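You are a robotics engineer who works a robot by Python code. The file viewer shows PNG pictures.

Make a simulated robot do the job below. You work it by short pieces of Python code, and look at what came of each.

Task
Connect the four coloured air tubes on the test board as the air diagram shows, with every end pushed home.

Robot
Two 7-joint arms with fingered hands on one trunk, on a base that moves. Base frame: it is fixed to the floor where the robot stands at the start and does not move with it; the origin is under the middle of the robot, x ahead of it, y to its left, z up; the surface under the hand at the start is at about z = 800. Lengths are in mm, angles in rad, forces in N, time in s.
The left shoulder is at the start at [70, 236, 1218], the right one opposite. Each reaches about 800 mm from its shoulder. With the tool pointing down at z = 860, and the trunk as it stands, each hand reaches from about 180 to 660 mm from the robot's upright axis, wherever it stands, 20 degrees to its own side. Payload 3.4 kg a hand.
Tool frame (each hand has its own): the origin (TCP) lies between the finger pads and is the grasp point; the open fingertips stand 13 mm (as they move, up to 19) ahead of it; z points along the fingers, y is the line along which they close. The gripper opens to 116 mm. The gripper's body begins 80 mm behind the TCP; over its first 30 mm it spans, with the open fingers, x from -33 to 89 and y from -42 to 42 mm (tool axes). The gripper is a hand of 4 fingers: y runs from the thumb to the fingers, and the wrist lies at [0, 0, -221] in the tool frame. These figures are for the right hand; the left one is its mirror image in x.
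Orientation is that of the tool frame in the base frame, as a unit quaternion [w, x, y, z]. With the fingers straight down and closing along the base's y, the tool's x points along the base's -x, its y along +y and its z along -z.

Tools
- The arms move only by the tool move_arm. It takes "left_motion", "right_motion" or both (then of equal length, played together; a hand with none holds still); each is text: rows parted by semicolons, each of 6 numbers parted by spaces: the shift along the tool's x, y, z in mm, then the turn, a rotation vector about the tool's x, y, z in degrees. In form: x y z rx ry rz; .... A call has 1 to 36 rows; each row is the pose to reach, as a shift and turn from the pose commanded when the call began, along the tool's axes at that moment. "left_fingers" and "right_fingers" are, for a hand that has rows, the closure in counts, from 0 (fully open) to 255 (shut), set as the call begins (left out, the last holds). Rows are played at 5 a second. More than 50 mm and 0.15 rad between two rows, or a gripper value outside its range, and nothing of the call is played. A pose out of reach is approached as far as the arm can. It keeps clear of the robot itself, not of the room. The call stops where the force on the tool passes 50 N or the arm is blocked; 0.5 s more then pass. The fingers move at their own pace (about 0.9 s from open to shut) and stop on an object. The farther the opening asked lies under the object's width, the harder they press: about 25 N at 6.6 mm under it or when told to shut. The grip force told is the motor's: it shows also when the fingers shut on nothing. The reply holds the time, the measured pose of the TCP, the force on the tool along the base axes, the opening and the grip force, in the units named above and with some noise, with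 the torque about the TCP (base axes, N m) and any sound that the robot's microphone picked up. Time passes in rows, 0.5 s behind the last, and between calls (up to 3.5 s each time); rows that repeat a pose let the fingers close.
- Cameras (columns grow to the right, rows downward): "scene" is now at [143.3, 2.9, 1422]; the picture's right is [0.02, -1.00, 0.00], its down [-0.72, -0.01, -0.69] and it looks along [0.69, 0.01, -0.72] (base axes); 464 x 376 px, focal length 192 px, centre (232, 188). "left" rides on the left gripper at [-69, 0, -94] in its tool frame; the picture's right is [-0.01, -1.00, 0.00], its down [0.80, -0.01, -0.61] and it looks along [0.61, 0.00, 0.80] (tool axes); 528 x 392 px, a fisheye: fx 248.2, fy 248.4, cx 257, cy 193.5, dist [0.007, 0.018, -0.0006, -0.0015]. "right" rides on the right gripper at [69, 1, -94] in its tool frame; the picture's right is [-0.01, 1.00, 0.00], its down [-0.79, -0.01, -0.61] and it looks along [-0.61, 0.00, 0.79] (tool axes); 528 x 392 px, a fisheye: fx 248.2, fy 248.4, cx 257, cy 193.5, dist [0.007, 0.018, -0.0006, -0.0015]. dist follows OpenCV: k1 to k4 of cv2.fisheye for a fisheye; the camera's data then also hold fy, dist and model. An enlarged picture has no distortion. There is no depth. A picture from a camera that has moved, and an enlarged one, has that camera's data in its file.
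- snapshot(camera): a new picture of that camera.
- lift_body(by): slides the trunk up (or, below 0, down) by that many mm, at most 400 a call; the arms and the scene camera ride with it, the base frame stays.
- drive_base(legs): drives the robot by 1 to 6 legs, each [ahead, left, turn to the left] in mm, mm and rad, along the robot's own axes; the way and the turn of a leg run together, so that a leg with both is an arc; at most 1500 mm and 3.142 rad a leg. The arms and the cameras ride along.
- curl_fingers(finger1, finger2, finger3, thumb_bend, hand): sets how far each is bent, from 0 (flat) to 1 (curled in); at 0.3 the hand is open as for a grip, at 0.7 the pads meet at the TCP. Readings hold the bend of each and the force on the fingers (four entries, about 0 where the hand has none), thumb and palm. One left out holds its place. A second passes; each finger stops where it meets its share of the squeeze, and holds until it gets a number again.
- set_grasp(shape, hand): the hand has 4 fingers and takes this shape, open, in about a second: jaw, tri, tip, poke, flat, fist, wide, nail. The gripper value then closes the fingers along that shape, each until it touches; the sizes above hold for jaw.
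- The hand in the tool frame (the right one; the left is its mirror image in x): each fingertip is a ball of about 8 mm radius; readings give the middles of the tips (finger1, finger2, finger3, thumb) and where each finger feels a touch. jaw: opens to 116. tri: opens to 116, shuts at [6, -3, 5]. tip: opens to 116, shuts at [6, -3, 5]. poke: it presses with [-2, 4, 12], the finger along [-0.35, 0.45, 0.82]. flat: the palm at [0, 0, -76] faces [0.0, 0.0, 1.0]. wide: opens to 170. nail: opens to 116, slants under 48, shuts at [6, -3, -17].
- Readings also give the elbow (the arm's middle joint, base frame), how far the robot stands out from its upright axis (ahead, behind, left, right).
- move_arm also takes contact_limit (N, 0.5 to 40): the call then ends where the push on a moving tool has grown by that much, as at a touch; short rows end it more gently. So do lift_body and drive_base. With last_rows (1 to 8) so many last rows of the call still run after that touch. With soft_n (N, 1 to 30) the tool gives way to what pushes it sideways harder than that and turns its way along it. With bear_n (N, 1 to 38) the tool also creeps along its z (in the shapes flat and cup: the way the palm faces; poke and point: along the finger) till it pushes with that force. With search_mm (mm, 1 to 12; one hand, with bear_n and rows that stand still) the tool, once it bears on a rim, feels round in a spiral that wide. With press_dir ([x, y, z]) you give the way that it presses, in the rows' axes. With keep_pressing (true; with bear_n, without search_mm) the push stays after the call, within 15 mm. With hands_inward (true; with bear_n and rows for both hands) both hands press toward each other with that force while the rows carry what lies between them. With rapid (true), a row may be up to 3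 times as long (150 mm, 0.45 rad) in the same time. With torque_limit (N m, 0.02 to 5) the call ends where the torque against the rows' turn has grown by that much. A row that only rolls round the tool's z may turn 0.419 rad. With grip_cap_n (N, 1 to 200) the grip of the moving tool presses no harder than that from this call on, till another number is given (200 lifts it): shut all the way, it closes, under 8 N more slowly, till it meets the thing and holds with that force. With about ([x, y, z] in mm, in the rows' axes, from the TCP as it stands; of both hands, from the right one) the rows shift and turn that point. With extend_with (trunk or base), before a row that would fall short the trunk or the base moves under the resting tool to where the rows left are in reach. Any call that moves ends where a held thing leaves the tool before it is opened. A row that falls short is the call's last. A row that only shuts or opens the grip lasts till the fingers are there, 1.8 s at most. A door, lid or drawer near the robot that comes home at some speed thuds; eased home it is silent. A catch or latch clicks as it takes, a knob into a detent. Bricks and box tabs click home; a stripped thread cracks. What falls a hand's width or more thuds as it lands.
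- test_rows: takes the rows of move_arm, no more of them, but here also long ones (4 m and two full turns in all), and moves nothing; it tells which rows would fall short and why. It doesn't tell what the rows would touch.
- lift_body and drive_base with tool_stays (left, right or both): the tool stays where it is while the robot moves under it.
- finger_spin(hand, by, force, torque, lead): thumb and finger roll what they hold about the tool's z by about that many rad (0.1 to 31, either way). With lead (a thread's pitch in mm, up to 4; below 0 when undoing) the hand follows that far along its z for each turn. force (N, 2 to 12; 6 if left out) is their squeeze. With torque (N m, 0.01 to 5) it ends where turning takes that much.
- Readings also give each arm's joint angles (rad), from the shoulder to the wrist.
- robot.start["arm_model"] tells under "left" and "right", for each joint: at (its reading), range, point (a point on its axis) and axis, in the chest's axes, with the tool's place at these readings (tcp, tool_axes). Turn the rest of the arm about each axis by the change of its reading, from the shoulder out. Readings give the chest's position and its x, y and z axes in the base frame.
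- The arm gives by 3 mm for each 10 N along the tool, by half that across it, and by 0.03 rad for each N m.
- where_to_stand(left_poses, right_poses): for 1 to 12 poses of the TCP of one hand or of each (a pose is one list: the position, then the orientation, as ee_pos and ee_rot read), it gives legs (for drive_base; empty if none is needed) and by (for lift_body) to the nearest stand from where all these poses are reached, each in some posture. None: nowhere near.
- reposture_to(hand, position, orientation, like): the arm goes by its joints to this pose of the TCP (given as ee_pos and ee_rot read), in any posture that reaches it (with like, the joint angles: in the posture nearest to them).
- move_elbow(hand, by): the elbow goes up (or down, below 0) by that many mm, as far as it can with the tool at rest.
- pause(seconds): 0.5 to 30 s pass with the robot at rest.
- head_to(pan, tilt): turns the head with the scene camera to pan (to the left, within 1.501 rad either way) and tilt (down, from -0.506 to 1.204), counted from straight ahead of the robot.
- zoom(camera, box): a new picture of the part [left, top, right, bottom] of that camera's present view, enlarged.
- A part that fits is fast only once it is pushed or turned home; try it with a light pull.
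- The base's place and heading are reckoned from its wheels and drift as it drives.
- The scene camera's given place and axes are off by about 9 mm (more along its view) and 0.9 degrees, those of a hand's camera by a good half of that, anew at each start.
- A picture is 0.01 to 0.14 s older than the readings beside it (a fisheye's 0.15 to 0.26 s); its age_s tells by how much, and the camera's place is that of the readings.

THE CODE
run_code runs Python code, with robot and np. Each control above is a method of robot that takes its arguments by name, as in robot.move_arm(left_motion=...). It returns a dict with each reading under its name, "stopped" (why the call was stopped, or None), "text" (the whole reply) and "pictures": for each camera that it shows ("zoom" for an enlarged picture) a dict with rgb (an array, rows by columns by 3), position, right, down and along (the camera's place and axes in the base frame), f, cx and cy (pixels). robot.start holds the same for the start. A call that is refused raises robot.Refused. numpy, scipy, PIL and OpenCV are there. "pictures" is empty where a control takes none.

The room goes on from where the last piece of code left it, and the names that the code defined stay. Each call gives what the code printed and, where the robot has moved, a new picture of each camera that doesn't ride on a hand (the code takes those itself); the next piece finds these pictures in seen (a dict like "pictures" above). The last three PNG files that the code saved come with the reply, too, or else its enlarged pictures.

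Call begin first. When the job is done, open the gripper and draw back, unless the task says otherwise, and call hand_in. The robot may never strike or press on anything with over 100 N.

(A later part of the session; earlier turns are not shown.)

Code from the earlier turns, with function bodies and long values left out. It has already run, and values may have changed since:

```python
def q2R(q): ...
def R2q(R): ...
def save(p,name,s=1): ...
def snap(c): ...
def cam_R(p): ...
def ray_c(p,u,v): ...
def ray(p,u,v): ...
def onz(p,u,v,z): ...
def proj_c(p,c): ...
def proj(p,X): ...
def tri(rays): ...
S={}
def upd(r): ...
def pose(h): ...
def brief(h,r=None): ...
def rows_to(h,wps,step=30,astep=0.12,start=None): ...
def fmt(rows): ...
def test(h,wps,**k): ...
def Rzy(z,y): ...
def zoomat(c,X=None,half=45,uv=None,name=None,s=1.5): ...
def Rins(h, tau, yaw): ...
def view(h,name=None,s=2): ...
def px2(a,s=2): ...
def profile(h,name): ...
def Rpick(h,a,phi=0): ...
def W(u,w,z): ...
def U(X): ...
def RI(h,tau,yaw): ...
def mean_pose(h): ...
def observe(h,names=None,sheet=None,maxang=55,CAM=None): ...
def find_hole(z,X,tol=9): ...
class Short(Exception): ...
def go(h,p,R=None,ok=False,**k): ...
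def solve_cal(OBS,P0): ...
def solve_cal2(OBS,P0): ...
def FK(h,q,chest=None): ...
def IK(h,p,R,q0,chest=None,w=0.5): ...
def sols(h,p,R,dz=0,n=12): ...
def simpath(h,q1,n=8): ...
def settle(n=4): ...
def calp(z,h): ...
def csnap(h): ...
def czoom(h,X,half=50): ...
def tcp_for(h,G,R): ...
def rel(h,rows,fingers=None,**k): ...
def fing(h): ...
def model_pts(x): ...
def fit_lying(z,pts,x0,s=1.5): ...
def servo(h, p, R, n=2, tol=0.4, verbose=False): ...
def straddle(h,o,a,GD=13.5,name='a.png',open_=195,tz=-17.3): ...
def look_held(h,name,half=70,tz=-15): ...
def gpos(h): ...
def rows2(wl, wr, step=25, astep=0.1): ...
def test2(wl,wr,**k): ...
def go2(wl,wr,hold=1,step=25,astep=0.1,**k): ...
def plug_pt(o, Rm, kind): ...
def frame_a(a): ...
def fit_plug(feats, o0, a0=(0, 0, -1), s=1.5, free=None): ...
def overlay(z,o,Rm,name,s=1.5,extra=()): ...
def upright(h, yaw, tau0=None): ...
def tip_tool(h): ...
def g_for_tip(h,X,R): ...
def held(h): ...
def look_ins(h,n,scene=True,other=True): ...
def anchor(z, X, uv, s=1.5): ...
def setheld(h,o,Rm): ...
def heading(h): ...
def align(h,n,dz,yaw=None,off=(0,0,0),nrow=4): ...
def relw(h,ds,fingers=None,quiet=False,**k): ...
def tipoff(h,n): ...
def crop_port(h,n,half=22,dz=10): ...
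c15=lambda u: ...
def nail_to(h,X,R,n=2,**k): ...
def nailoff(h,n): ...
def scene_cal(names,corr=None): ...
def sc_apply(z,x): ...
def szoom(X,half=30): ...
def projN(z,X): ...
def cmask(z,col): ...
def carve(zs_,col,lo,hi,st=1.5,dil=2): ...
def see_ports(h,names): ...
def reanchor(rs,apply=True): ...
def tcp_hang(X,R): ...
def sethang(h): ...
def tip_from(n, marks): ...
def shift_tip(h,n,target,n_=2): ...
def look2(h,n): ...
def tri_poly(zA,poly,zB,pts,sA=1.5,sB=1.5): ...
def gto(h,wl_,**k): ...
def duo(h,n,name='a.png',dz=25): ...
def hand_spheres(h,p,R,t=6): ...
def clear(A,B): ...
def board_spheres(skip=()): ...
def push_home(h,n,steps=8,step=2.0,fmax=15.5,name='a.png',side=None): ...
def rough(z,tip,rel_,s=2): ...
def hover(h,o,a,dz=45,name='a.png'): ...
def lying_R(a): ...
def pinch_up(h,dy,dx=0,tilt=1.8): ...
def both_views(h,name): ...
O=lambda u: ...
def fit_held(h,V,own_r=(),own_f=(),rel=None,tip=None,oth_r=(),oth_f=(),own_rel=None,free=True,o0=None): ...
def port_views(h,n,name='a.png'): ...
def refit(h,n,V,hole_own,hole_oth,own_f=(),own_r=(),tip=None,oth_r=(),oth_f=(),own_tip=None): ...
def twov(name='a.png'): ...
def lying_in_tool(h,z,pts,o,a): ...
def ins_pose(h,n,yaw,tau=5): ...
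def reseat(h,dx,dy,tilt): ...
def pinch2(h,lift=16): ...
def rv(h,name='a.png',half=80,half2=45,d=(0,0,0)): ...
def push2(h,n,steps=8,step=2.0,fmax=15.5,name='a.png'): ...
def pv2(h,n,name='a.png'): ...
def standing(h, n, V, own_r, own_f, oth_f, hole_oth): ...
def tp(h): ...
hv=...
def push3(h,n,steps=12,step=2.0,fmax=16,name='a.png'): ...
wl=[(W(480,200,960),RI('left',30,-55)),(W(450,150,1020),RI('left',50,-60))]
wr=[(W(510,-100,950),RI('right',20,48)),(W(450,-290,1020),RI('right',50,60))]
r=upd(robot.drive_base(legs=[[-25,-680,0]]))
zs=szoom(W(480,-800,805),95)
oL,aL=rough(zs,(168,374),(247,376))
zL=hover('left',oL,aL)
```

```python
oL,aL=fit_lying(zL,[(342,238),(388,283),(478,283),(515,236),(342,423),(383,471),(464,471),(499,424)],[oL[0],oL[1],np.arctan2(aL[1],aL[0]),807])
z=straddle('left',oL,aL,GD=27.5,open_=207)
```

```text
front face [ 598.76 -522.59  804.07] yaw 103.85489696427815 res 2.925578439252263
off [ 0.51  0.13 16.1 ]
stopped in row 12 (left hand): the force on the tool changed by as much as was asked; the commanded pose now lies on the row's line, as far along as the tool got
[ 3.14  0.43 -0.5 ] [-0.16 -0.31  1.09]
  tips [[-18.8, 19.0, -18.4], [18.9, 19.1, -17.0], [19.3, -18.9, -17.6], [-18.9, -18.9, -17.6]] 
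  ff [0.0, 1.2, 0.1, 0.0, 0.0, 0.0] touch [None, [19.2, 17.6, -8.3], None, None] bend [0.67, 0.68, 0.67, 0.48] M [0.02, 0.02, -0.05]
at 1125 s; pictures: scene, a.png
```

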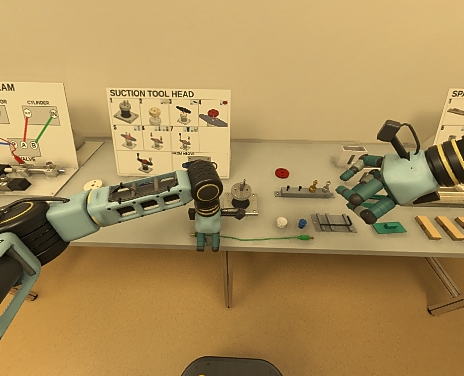

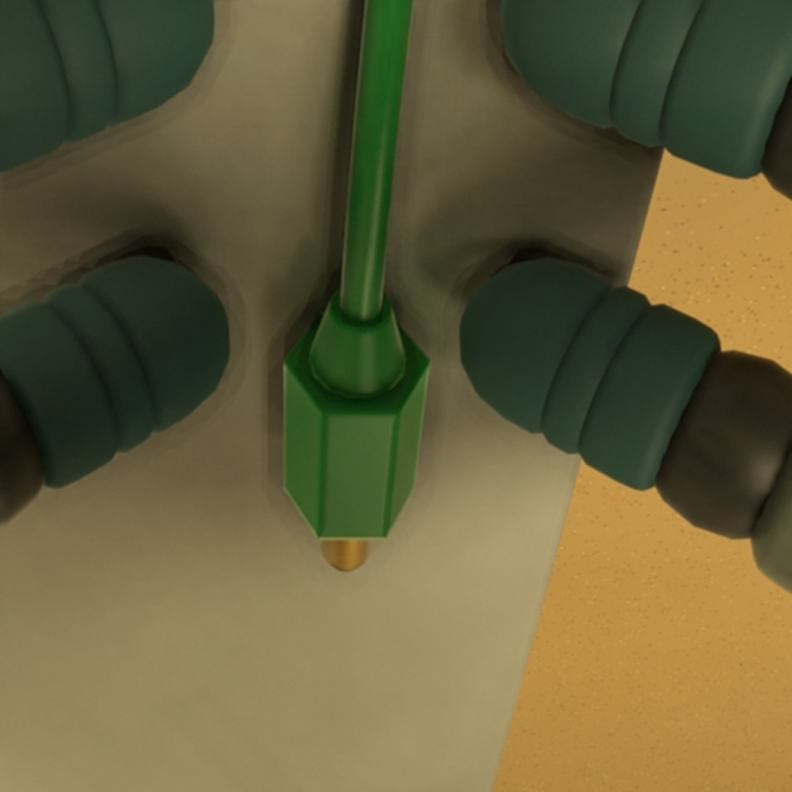

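```python
d=[0.6,-1.6,0,0,-0.4,0]
rel('left',[[0,0,-2,0,0,0],[d[0]/2,d[1]/2,-2.5,0,d[4]/2,0],[d[0],d[1],-2.5,0,d[4],0],[d[0],d[1],-1.5,0,d[4],0],[d[0],d[1],-0.5,0,d[4],0]])
rel('left',[[0]*6]*5,bear_n=3); fing('left')
pinch2('left',lift=20)
```

```text
left t 1126.1 stop None p [ 609.5 -569.   793.1] z [-0. -0. -1.] y [ 0.97  0.23 -0.  ] F [-0.2, 0.5, 0.6] w 22.0 gf 0.1
left t 1127.4 stop None p [ 609.2 -568.3  790.4] z [ 0. -0. -1.] y [ 0.97  0.23 -0.  ] F [0.3, -0.6, 4.6] w 21.9 gf 0.1
  tips [[-18.8, 19.0, -18.4], [18.2, 19.3, -18.3], [19.3, -18.9, -17.6], [-18.9, -18.9, -17.6]] 
  ff [1.6, 0.6, 1.6, 0.0, 0.9, 0.0] touch [[-17.8, 16.4, -8.7], [19.5, 17.9, -9.4], [20.4, -17.2, -9.1], [-19.3, -16.4, -9.0]] bend [0.67, 0.67, 0.68, 0.48] M [0.02, -0.01, 0.05]
left t 1130.1 stop None p [ 609.4 -568.1  790.3] z [-0. -0. -1.] y [ 0.97  0.23 -0.  ] F [1.2, 0.0, 3.0] w 0.0 gf 11.3
  tips [[-19.3, 7.1, -17.4], [19.5, 8.5, -18.3], [18.9, -8.3, -17.6], [-18.7, -5.7, -17.0]] 
  ff [0.0, 7.5, 6.5, 0.1, 0.0, 0.0] touch [None, [20.2, 3.3, -15.8], [20.2, -2.9, -16.1], None] bend [0.76, 0.75, 0.75, 0.56] M [0.05, 0.0, -0.02]
left t 1131.3 stop None p [ 610.  -571.1  808.5] z [-0. -0. -1.] y [ 0.97  0.23 -0.  ] F [-0.9, -0.2, 0.0] w 0.0 gf 5.0
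  tips [[-19.0, 7.6, -17.2], [19.5, 8.5, -18.3], [18.6, -9.3, -18.1], [-18.7, -5.7, -17.0]] 
  ff [0.0, 3.6, 3.2, 0.1, 0.1, 0.0] touch [None, [19.9, 3.3, -15.7], [20.4, -3.3, -14.0], None] bend [0.75, 0.75, 0.75, 0.56] M [-0.04, 0.01, 0.01]
at 1132 s; pictures: scene, a.png, b.png
```

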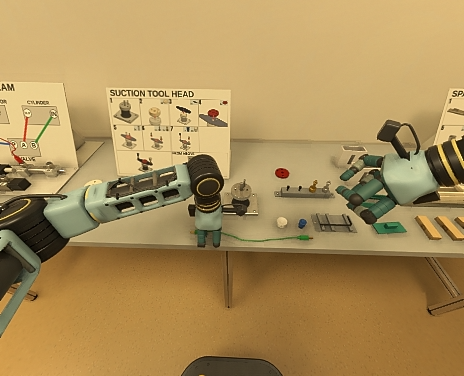

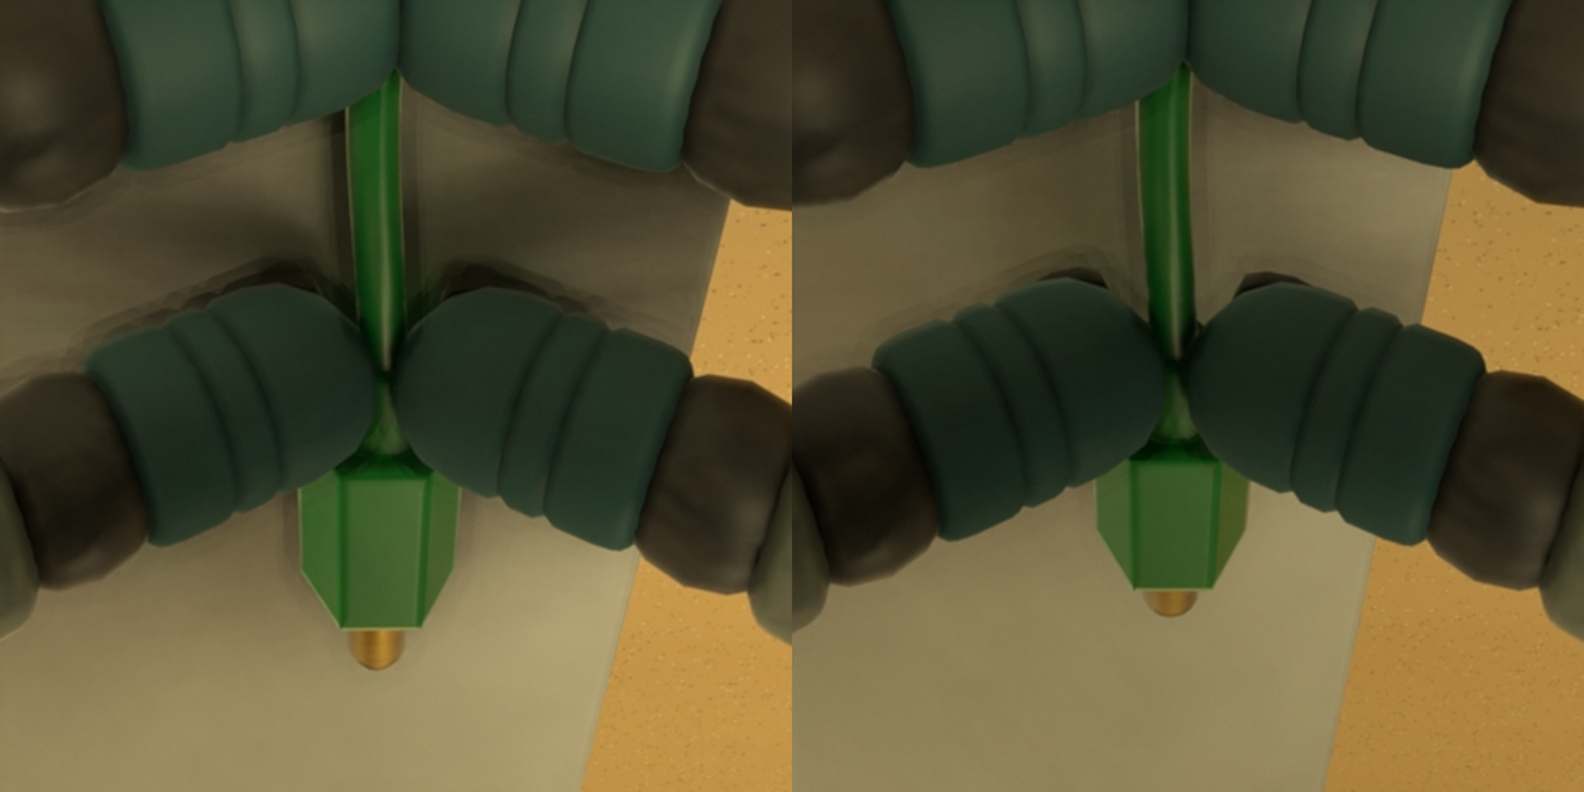

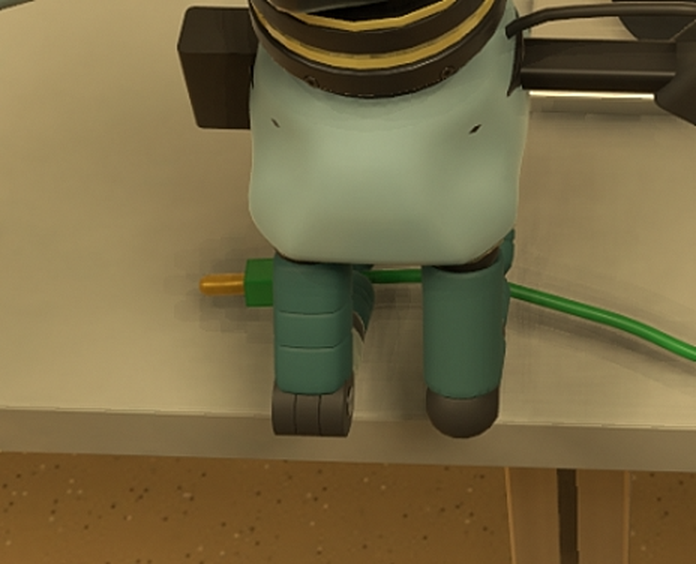

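```python
R=pose('left')[1]
gto('left',[(W(470,-620,835),R),(W(472,-500,840),R),(W(505,-400,850),RI('left',86,-95))],step=12,astep=0.05); fing('left')
zs=szoom(W(490,-620,805),95); save(zs,'a.png',2)
```

```text
left [ 503.52 -398.32  852.3 ] [1.199, 1.175, -1.218, 1.686, 1.491, -1.566, 0.396] [ 220.71 -289.81 1057.8 ] None
  tips [[-19.0, 7.6, -17.2], [19.5, 8.5, -18.3], [18.6, -9.3, -18.1], [-18.7, -5.7, -17.0]] 
  ff [0.0, 3.1, 3.1, 0.0, 0.1, 0.0] touch [None, [19.5, 3.9, -14.9], [20.0, -2.6, -15.3], None] bend [0.75, 0.75, 0.75, 0.56] M [0.0, 0.01, -0.02]
at 1138 s; pictures: scene, a.png
```

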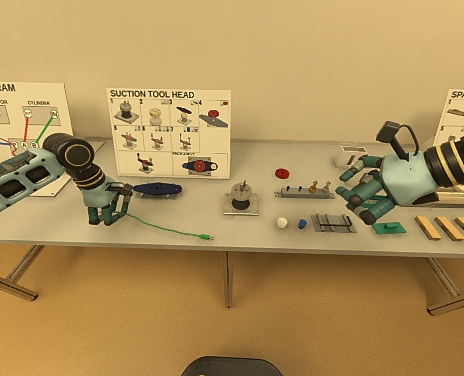

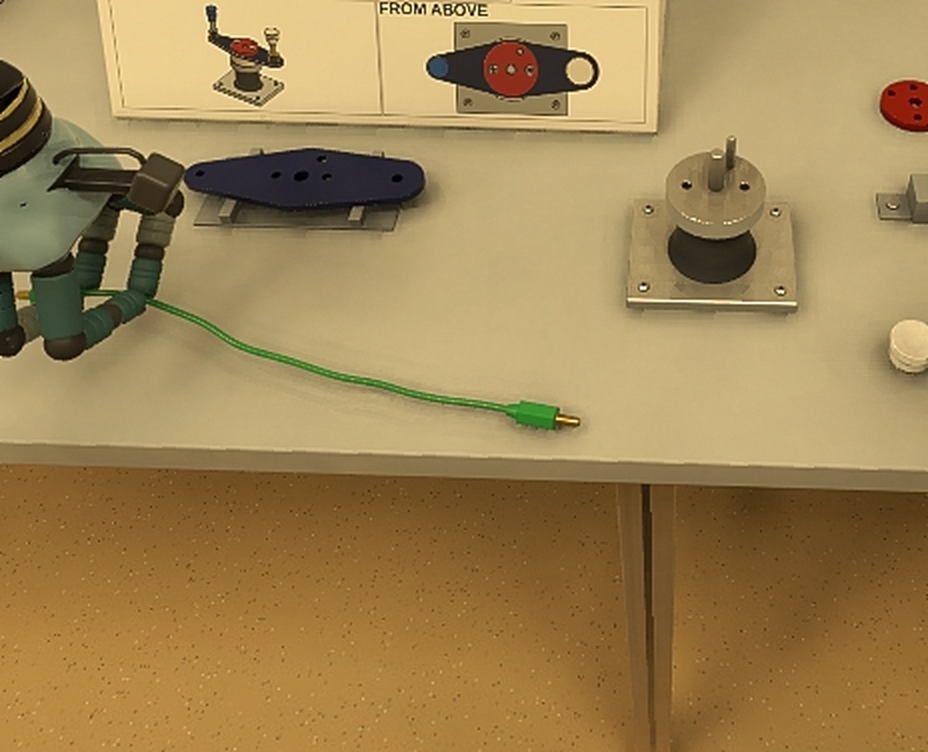

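```python
gto('left',[(W(520,-405,930),RI('left',80,-92)),(W(528,-450,1020),RI('left',74,-90)),(W(525,-490,1095),RI('left',70,-88))],step=10,astep=0.04); settle(6); fing('left')
zs=szoom(W(520,-570,930),80); save(zs,'a.png',2); twov('b.png')
```

```text
left [ 527.74 -490.18 1095.84] [1.696, 0.883, -1.11, 1.389, 1.873, -1.93, 0.686] [ 284.79 -333.8  1133.9 ] None
  tips [[-19.0, 7.6, -17.2], [19.5, 8.5, -18.3], [18.6, -8.1, -17.3], [-18.7, -5.7, -17.0]] 
  ff [0.0, 2.5, 2.3, 0.0, 0.0, 0.1] touch [None, [18.4, 3.0, -15.5], [19.7, -2.8, -15.1], None] bend [0.75, 0.75, 0.75, 0.56] M [-0.02, 0.0, 0.02]
at 1149 s; pictures: scene, a.png, b.png
```

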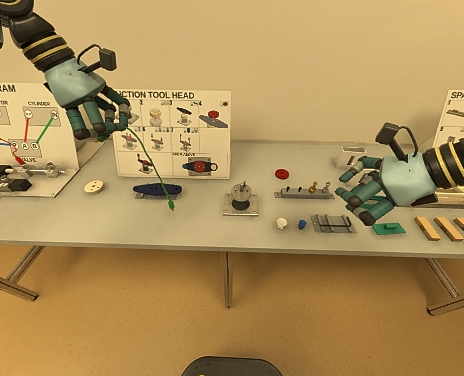

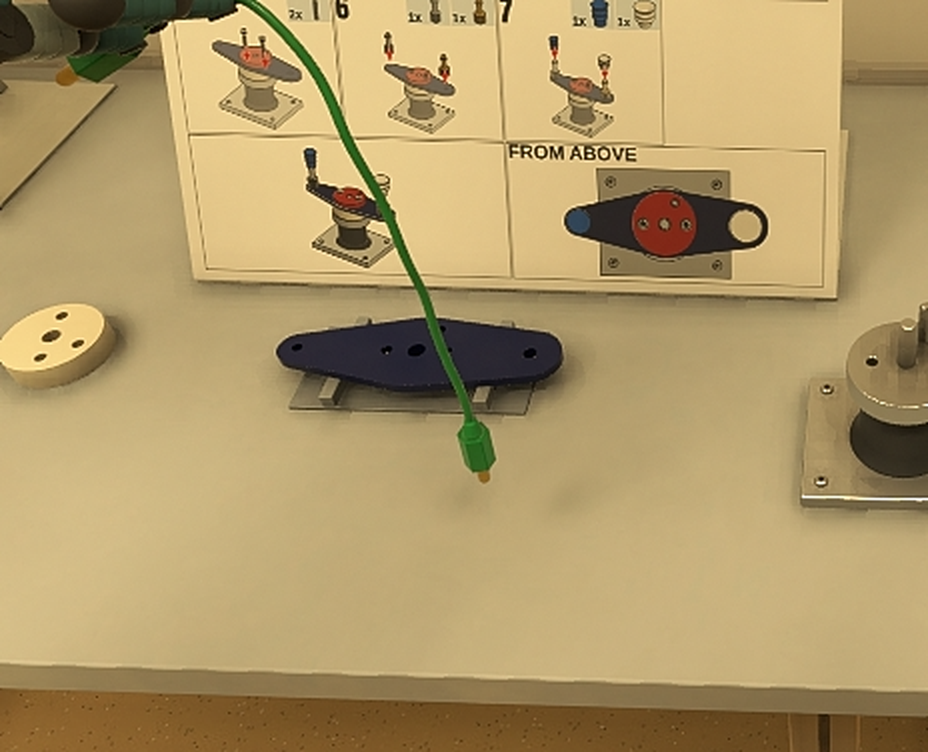

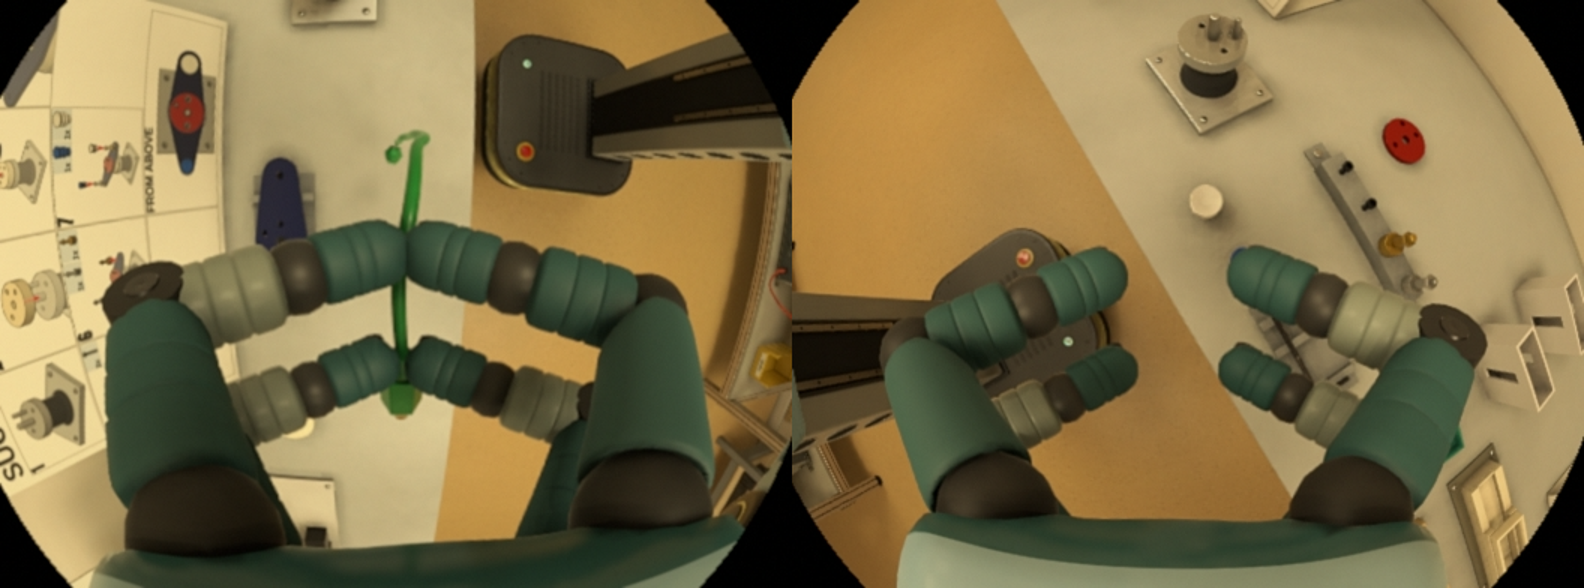

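```python
a=csnap('left'); X,e=tri([ray(zs,*px2((472,422),2)),ray(a,*px2((395,150),1.5))]); print(U(X),e); coneR=X-[0,0,2.5]
gto('right',[(W(455,-860,990),RI('right',32,56))],step=20,astep=0.08,fingers=180)
r=upd(robot.move_elbow(hand='right',by=-80)); print(S['right_joint angles'],U(np.array(S['right_elbow'])))
Rg=RI('right',0,52)
gto('right',[(W(465,-730,945),RI('right',12,54)),(coneR-Rg[:,2]*70+[0,0,5],Rg)],step=15,astep=0.06); settle(3)
V=hv('right',coneR-[0,0,5],h1=55,h2=30); fing('left')
```

```text
[ 525.17 -565.78  893.85] [3.9257225257195123, 3.9257225257197486]
right [ 455.6  -861.05  990.13] [0.504, 0.836, -0.349, 2.402, 1.21, -1.194, 1.644] [  216.59 -1197.78   941.9 ] None
[0.358, 0.312, -0.117, 2.402, 0.986, -1.632, 1.419] [  218.01 -1085.64   860.5 ]
right [ 481.12 -618.8   898.59] [0.028, -0.075, -0.693, 1.902, 0.482, -0.452, 1.091] [ 127.06 -964.03  825.8 ] None
  tips [[-18.7, 6.3, -16.7], [19.4, 5.9, -18.7], [18.9, -6.3, -19.4], [-18.7, -5.7, -17.0]] 
  ff [0.1, 0.1, 0.0, 0.0, 0.0, 0.0] touch [None, [18.4, 3.0, -15.5], [19.7, -2.8, -15.1], None] bend [0.75, 0.77, 0.77, 0.56] M [0.02, -0.01, 0.0]
at 1161 s; pictures: scene, a.png
```

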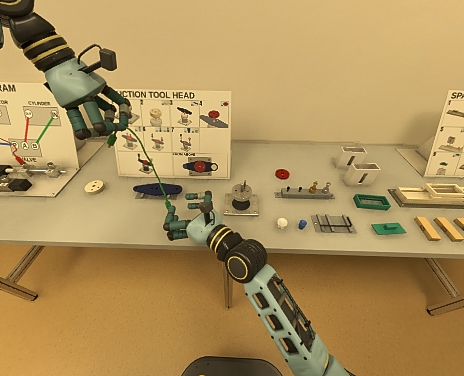

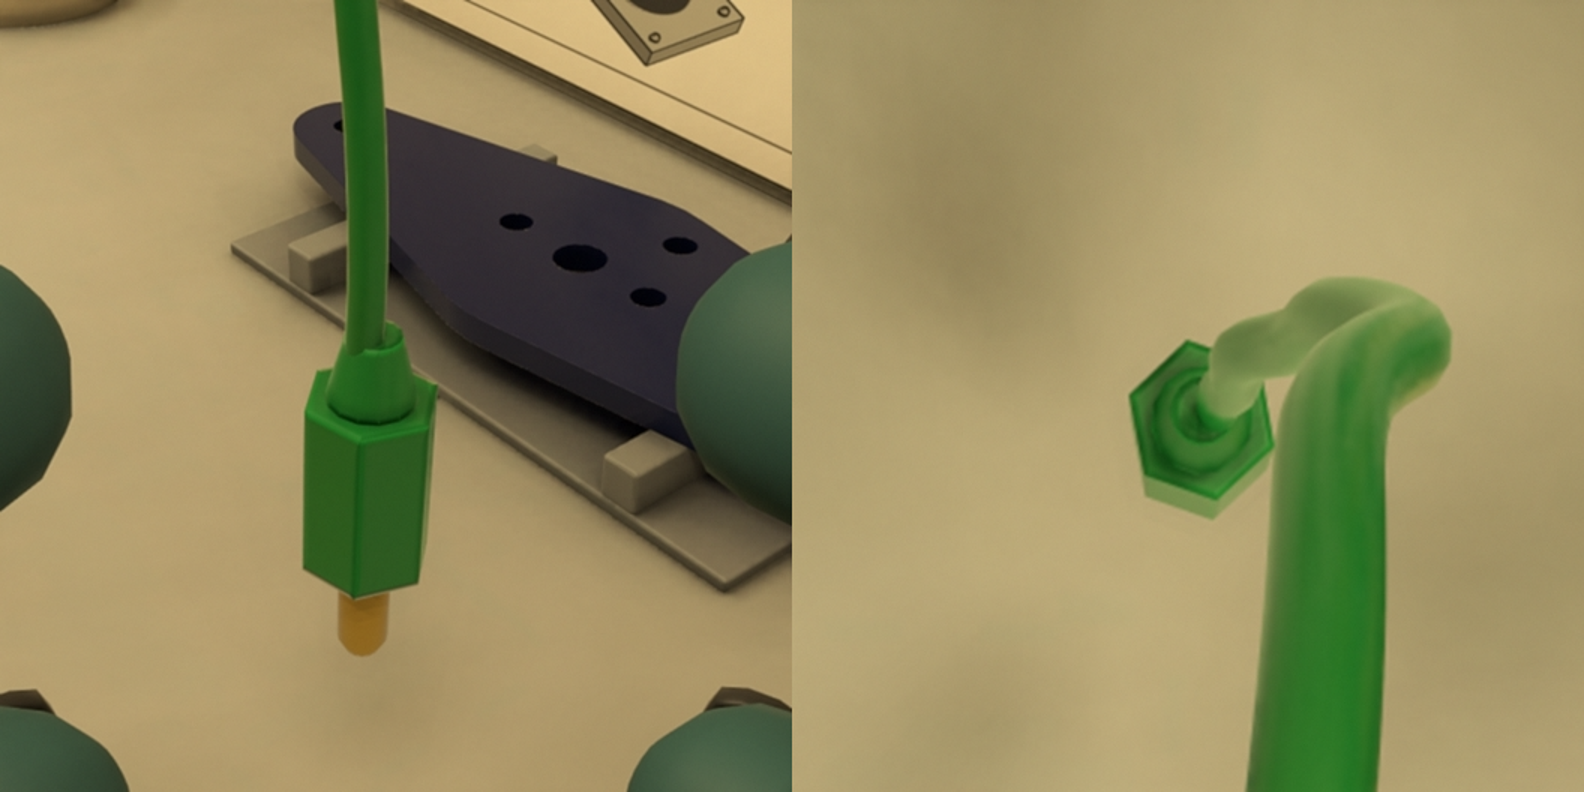

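```python
a,b=V
feats=[(a,'r',u) for u in [(305,412),(359,441),(428,426),(437,387),(316,372)]]+[(a,'f',u) for u in[(303,568),(355,598),(419,583)]]+[(a,'tip',(362,641))]+[(b,'r',O(u)) for u in [(1129,396),(1142,479),(1216,499),(1274,446),(1187,340)]]+[(b,'f',O(u)) for u in[(1145,497),(1213,519)]]
oH,RH=fit_plug(feats,coneR-[0,0,27],free=b); coneR=oH-RH[:,2]*27.7; print(U(coneR))
tb=tri_poly(b,[O(u) for u in [(1205,410),(1235,385),(1245,350),(1290,335),(1335,305),(1400,315)]],a,[(367,240),(365,140),(358,30)])
Rg=RI('right',0,52); pg=coneR-Rg@np.array([-19,0,-16.5]); print([(Rg.T@(x-pg)).round(0) for x in tb])
go('right',pg-Rg[:,2]*3,Rg,step=8,quiet=True,contact_limit=3); settle(3)
V=hv('right',coneR,h2=34)
```

```text
fit res [0.2 0.9 0.3 2.  1.  0.8 0.7 1.  1.6 0.2 2.6 0.7 0.1 0.5 0.4 1. ] view off [-0.21 -2.1   0.08] tip [ 523.05 -561.77  848.95] axis [-0.03  0.04 -1.  ] tilt 2.9
[ 524.11 -563.58  890.8 ]
(367, 240) -> [476. 342.] [ 518.61 -570.32  909.74] res 0.0 right tool [-7.54 -0.49 43.86]
(365, 140) -> [441. 387.] [ 521.93 -565.9   917.18] res 0.0 right tool [-0.09 -0.62 49.38]
(358, 30) -> [479. 341.] [ 519.51 -568.48  929.62] res 0.0 right tool [12.35 -0.95 45.84]
[array([ -0.,  -0., -25.]), array([  7.,  -0., -20.]), array([ 20.,  -1., -23.])]
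at 1166 s; pictures: scene, a.png
```

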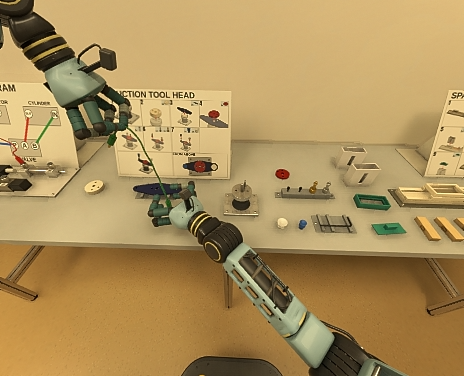

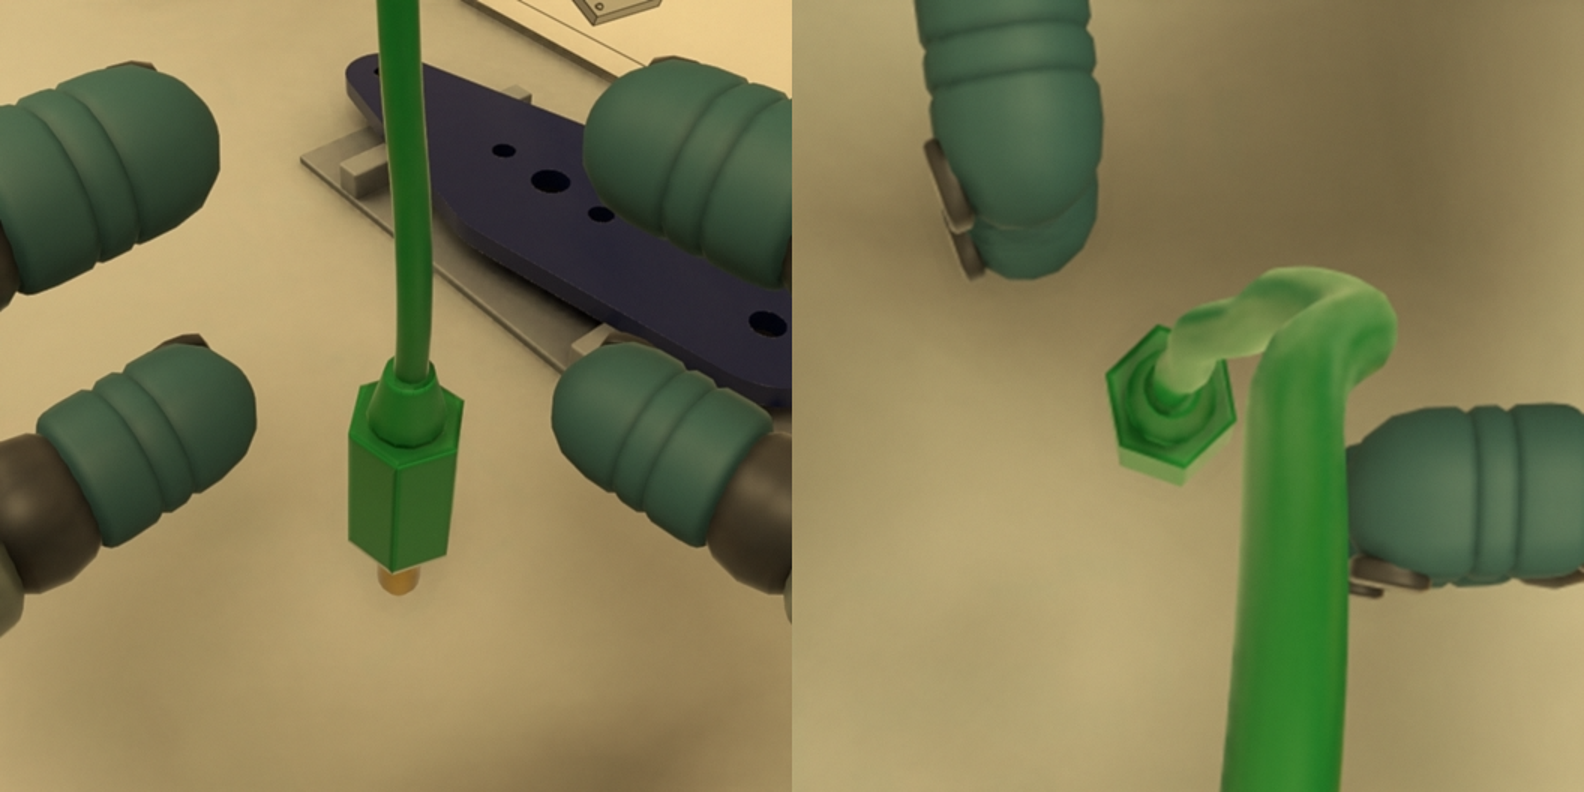

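```python
a,b=V; p,R=pose('right'); tips=S['right_tips']
print(proj(b,p+R@tips[0])*1.5+[792,0],proj(b,p+R@tips[1])*1.5+[792,0],proj(b,p+R@tips[3])*1.5+[792,0])
bb=anchor(b,p+R@tips[1],O((1032,216)))
feats=[(a,'r',u) for u in [(349,433),(395,470),(455,451),(464,402),(360,387)]]+[(a,'f',u) for u in[(348,540),(392,572),(447,554)]]+[(a,'tip',(398,577))]+[(bb,'r',O(u)) for u in [(1105,376),(1117,449),(1185,468),(1237,422),(1157,325)]]+[(bb,'f',O(u)) for u in[(1120,466),(1182,485)]]
oH,RH=fit_plug(feats,oH); print('cone in tool',R.T@(oH-RH[:,2]*27.7-p),R.T@RH[:,2])
o1,R1=fit_plug(feats[:9],oH); print('own only',R.T@(o1-R1[:,2]*27.7-p),R.T@R1[:,2])
# tube position from its width in the own picture
for uv,wd in[((414,330),34),((413,250),37),((408,160),40),((403,80),42),((399,10),44)]:
    o_,d_=ray(a,*px2(uv,1.5)); dist=4.0*a['f']*1.5/wd; print(uv,(R.T@(o_+d_*dist-p)).round(1))
```

```text
[1032.81  158.16] [1030.92  211.61] [1438.81  505.76]
anchor shift [ 0.18 -0.36  0.05]
fit res [3.2 4.4 4.4 4.  4.6 2.2 1.3 1.6 1.7 3.4 3.5 2.6 1.9 3.9 3.5 5.8] view off [0. 0. 0.] tip [ 523.97 -563.35  848.05] axis [-0.02  0.06 -1.  ] tilt 3.7
cone in tool [-17.51   2.19 -13.16] [-1.   -0.06  0.03]
fit res [1.1 0.8 0.5 0.5 0.5 1.1 0.1 1.1 0.5] view off [0. 0. 0.] tip [ 524.11 -562.86  847.74] axis [-0.    0.06 -1.  ] tilt 3.3
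own only [-17.8    1.34 -13.06] [-1.   -0.04  0.04]
(414, 330) [-11.8   2.1  -9.5]
(413, 250) [  1.5   2.1 -10.6]
(408, 160) [ 14.1   1.7 -11.5]
(403, 80) [ 23.3   1.3 -11.3]
(399, 10) [ 31.1   1.  -12.1]
at 1166 s; pictures: none, as the robot has not moved
```

```python
tgt=p+R@np.array([1.1,1.5,3.8])
go('right',tgt,R,step=2,hold=2,quiet=True); settle(3); print(R.T@(pose('right')[0]-tgt))
V=hv('right',coneR,h2=34)
```

```text
[ 0.61 -0.    1.53]
at 1169 s; pictures: scene, a.png
```

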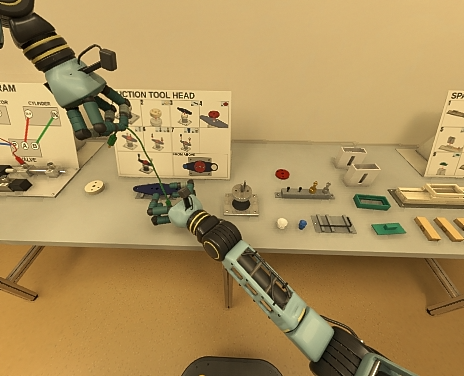

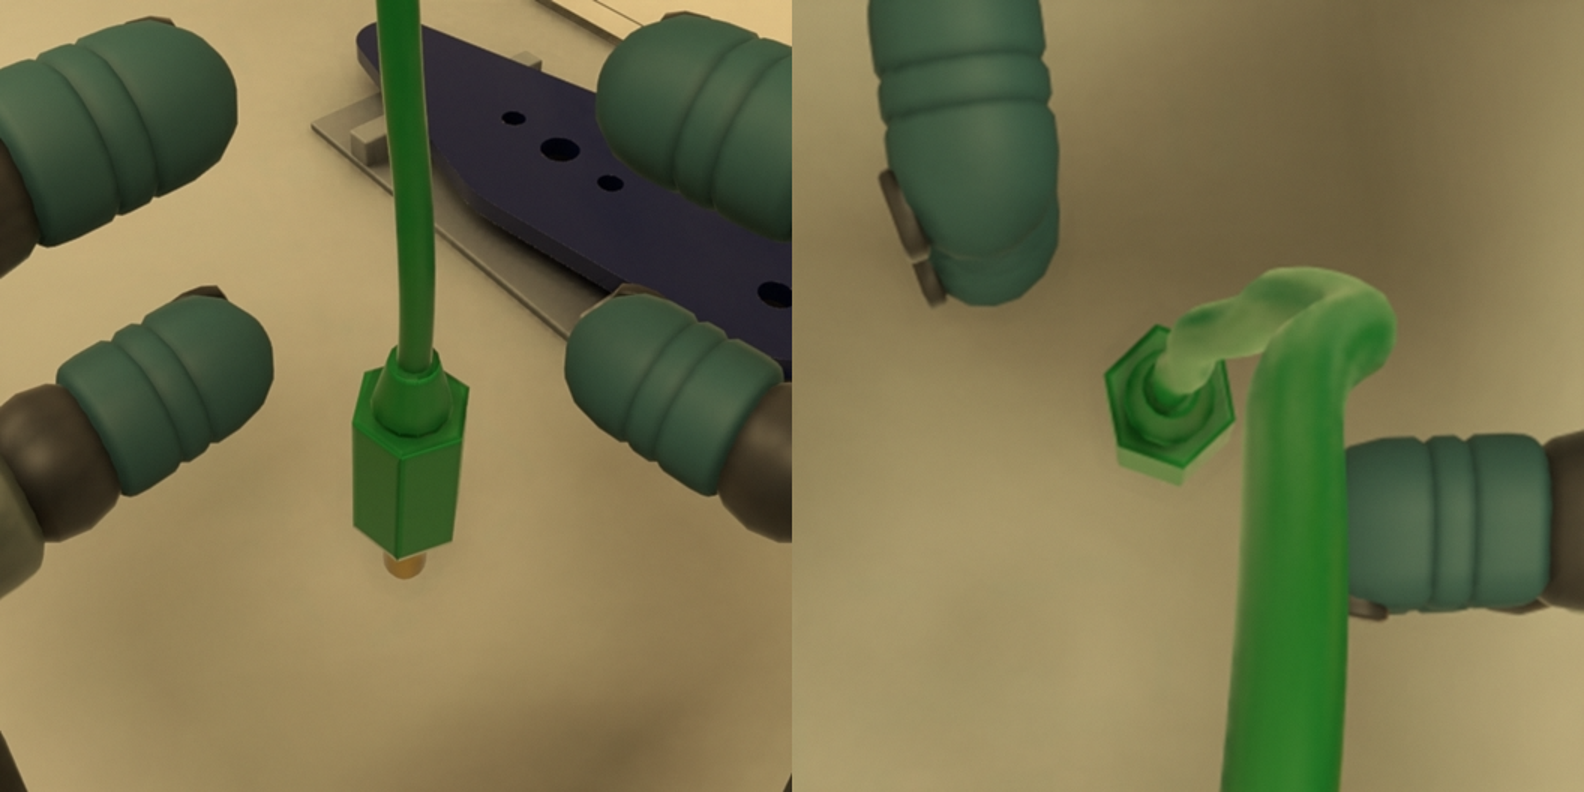

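```python
a,b=V; p,R=pose('right'); tips=S['right_tips']
bb=anchor(b,p+R@tips[1],O((992,241)))
feats=[(a,'r',u) for u in [(353,422),(400,459),(461,439),(469,388),(363,374)]]+[(a,'f',u) for u in[(353,526),(397,559),(453,540)]]+[(a,'tip',(404,560))]+[(bb,'r',O(u)) for u in [(1104,376),(1116,449),(1184,468),(1236,422),(1157,325)]]+[(bb,'f',O(u)) for u in[(1119,466),(1181,485)]]
oH,RH=fit_plug(feats,oH); print('cone in tool',R.T@(oH-RH[:,2]*27.7-p),R.T@RH[:,2])
o1,R1=fit_plug(feats[:9],oH); print('own only',R.T@(o1-R1[:,2]*27.7-p),R.T@R1[:,2])
```

```text
anchor shift [ 0.43  0.28 -0.01]
fit res [2.3 3.2 3.  3.3 4.5 1.9 1.4 1.4 2.  2.9 3.4 2.4 1.6 2.6 2.9 4.9] view off [0. 0. 0.] tip [ 524.6  -562.99  848.58] axis [-0.02  0.06 -1.  ] tilt 3.4
cone in tool [-18.66   0.78 -17.74] [-1.   -0.05  0.03]
fit res [1.  0.7 0.3 0.5 0.9 0.9 0.4 1.1 0.8] view off [0. 0. 0.] tip [ 524.64 -562.53  848.39] axis [-0.01  0.06 -1.  ] tilt 3.3
own only [-18.84   0.11 -17.75] [-1.   -0.04  0.04]
at 1169 s; pictures: none, as the robot has not moved
```

```python
rel('right',[[0,0,-1.0,0,0,0],[0,0,-1.9,0,0,0],[0,0,-1.9,0,0,0]]); settle(2); p2,R2=pose('right'); print(R2.T@(o1-R1[:,2]*27.7-p2))
rel('right',[[0]*6]*12,fingers=255,grip_cap_n=15); fing('right'); settle(2); fing('right')
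V=hv('right',coneR-[0,0,8],h1=75,h2=34)
```

```text
right t 1169.8 stop None p [ 643.3 -420.8  908.9] z [0.42 0.91 0.  ] y [ 0.91 -0.42  0.  ] F [0.4, -0.6, 0.3] w 32.6 gf 0.1
[-18.73  -0.18 -16.22]
right t 1174.3 stop None p [ 643.3 -420.9  909.1] z [0.42 0.91 0.  ] y [ 0.91 -0.42  0.  ] F [-0.9, 0.4, -0.1] w 0.0 gf 10.4
  tips [[18.9, 8.2, -16.9], [-18.7, 8.6, -17.2], [-19.5, -8.0, -16.7], [18.9, -5.9, -17.8]] 
  ff [0.1, 8.0, 8.4, 0.1, 0.1, 0.1] touch [None, [-19.9, 3.6, -15.8], [-20.1, -2.4, -16.1], None] bend [0.75, 0.74, 0.75, 0.56] M [-0.01, -0.02, 0.05]
  tips [[18.9, 8.2, -16.9], [-18.7, 8.6, -17.2], [-19.5, -8.0, -16.7], [18.9, -5.9, -17.8]] 
  ff [0.0, 8.2, 8.3, 0.0, 0.0, 0.0] touch [None, [-20.1, 4.2, -14.5], [-19.6, -3.5, -16.0], None] bend [0.75, 0.74, 0.75, 0.56] M [0.02, -0.01, 0.0]
at 1175 s; pictures: scene, a.png
```

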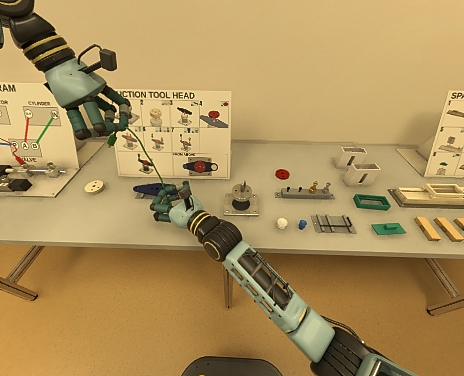

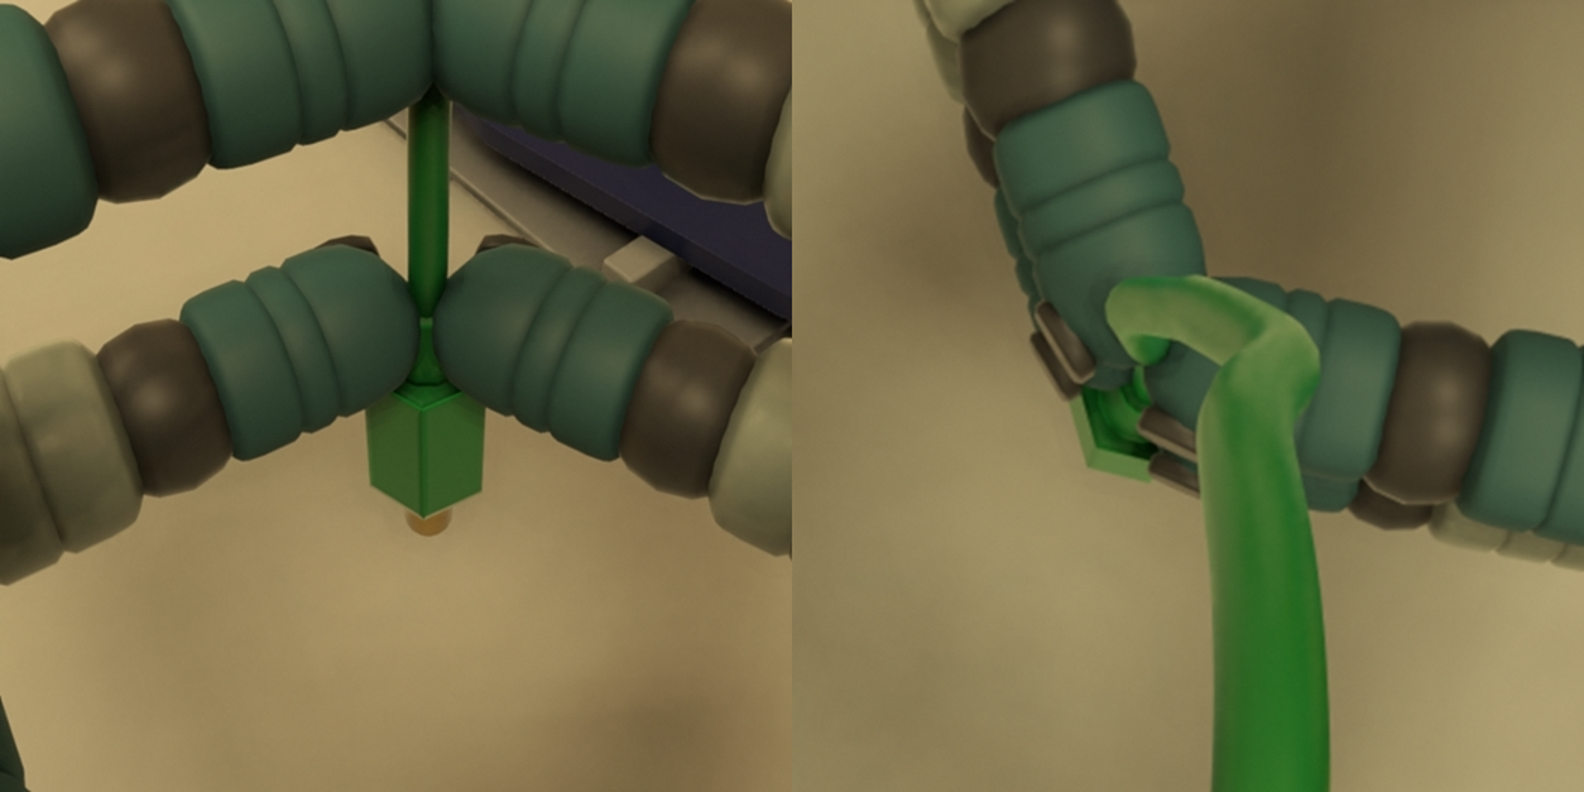

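```python
rel('right',[[0]*6]*4,fingers=205)
rel('right',[[0,0,1.2,0,0,0],[0,0,2.4,0,0,0],[0,0,2.4,0,0,0]]); settle(4); p2,R2=pose('right'); print(R2.T@(o1-R1[:,2]*27.7-p2))
V=hv('right',coneR,h2=34)
```

```text
right t 1177.0 stop None p [ 643.3 -420.9  909.1] z [0.42 0.91 0.  ] y [ 0.91 -0.42  0.  ] F [-1.1, -0.1, 0.1] w 23.3 gf 0.0
right t 1177.7 stop None p [ 644.1 -419.3  909.1] z [0.42 0.91 0.  ] y [ 0.91 -0.42  0.  ] F [-0.1, -0.5, 0.1] w 23.3 gf 0.0
[-18.82  -0.27 -18.02]
at 1180 s; pictures: scene, a.png
```

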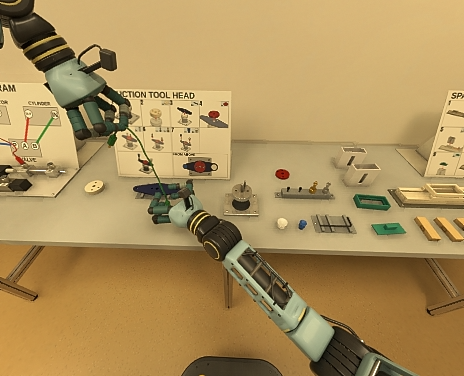

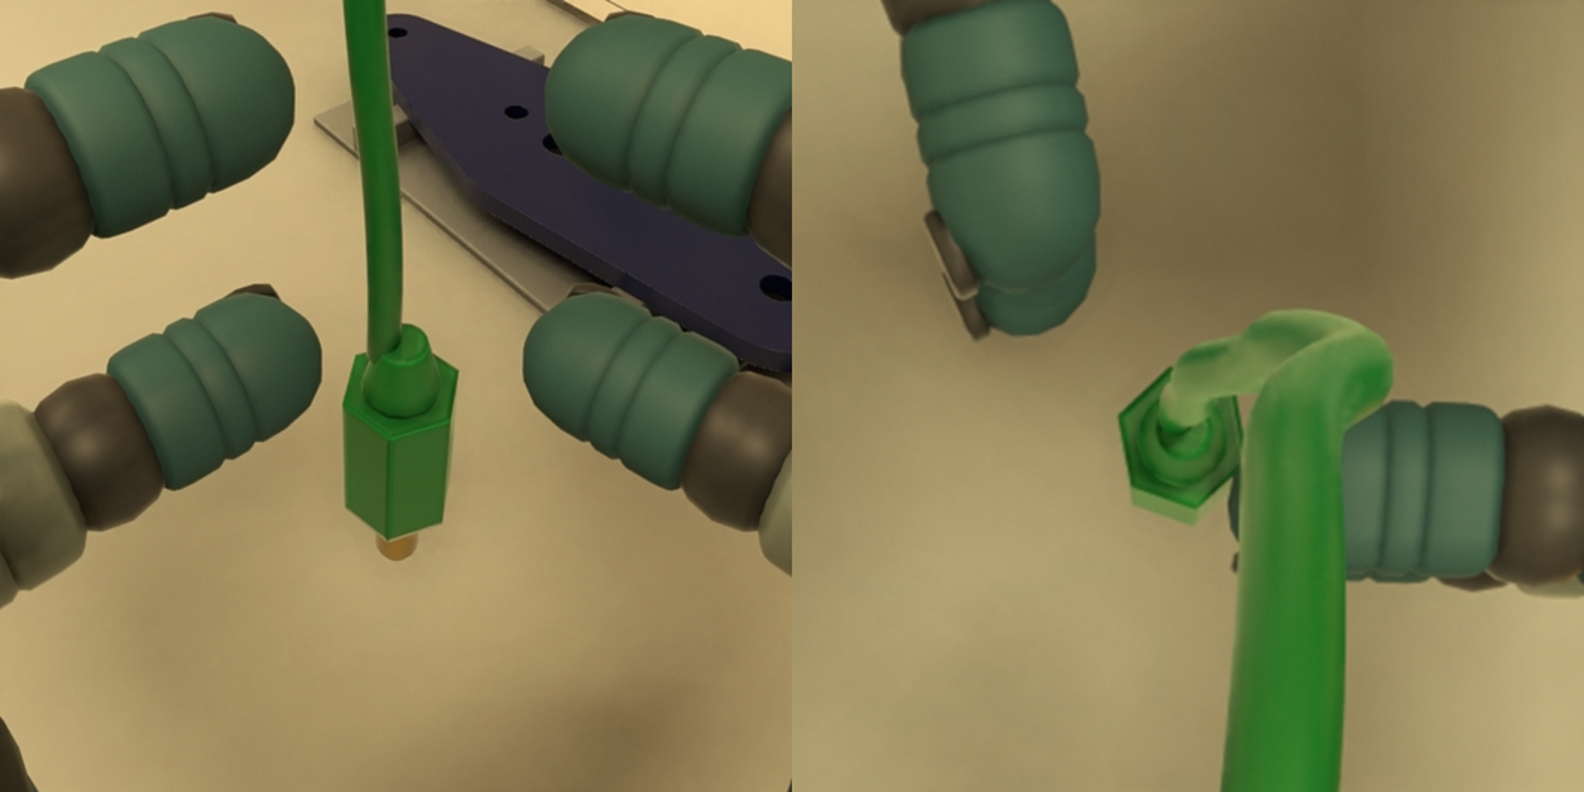

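```python
def green_c(z):
    im=np.asarray(z['rgb']).astype(float); m=(im[...,1]>im[...,0]*1.12)&(im[...,1]>im[...,2]*2.2); ys,xs=np.nonzero(m[240:380]); return round(xs.mean(),1),round(ys.mean()+240,1)
for i in range(8):
    upd(robot.pause(seconds=1.3)); z=zoomat('right',uv=(262,260),half=85); print(S['time_s'],green_c(z))
settle(3); V=hv('right',coneR,h2=34)
```

```text
1182.9 (np.float64(232.6), np.float64(275.5))
1184.3 (np.float64(230.0), np.float64(275.9))
1185.6 (np.float64(230.4), np.float64(275.9))
1186.9 (np.float64(230.3), np.float64(275.9))
1188.2 (np.float64(230.3), np.float64(275.8))
1189.5 (np.float64(230.2), np.float64(275.9))
1190.8 (np.float64(230.2), np.float64(275.9))
1192.1 (np.float64(230.2), np.float64(275.8))
at 1194 s; pictures: scene, a.png
```

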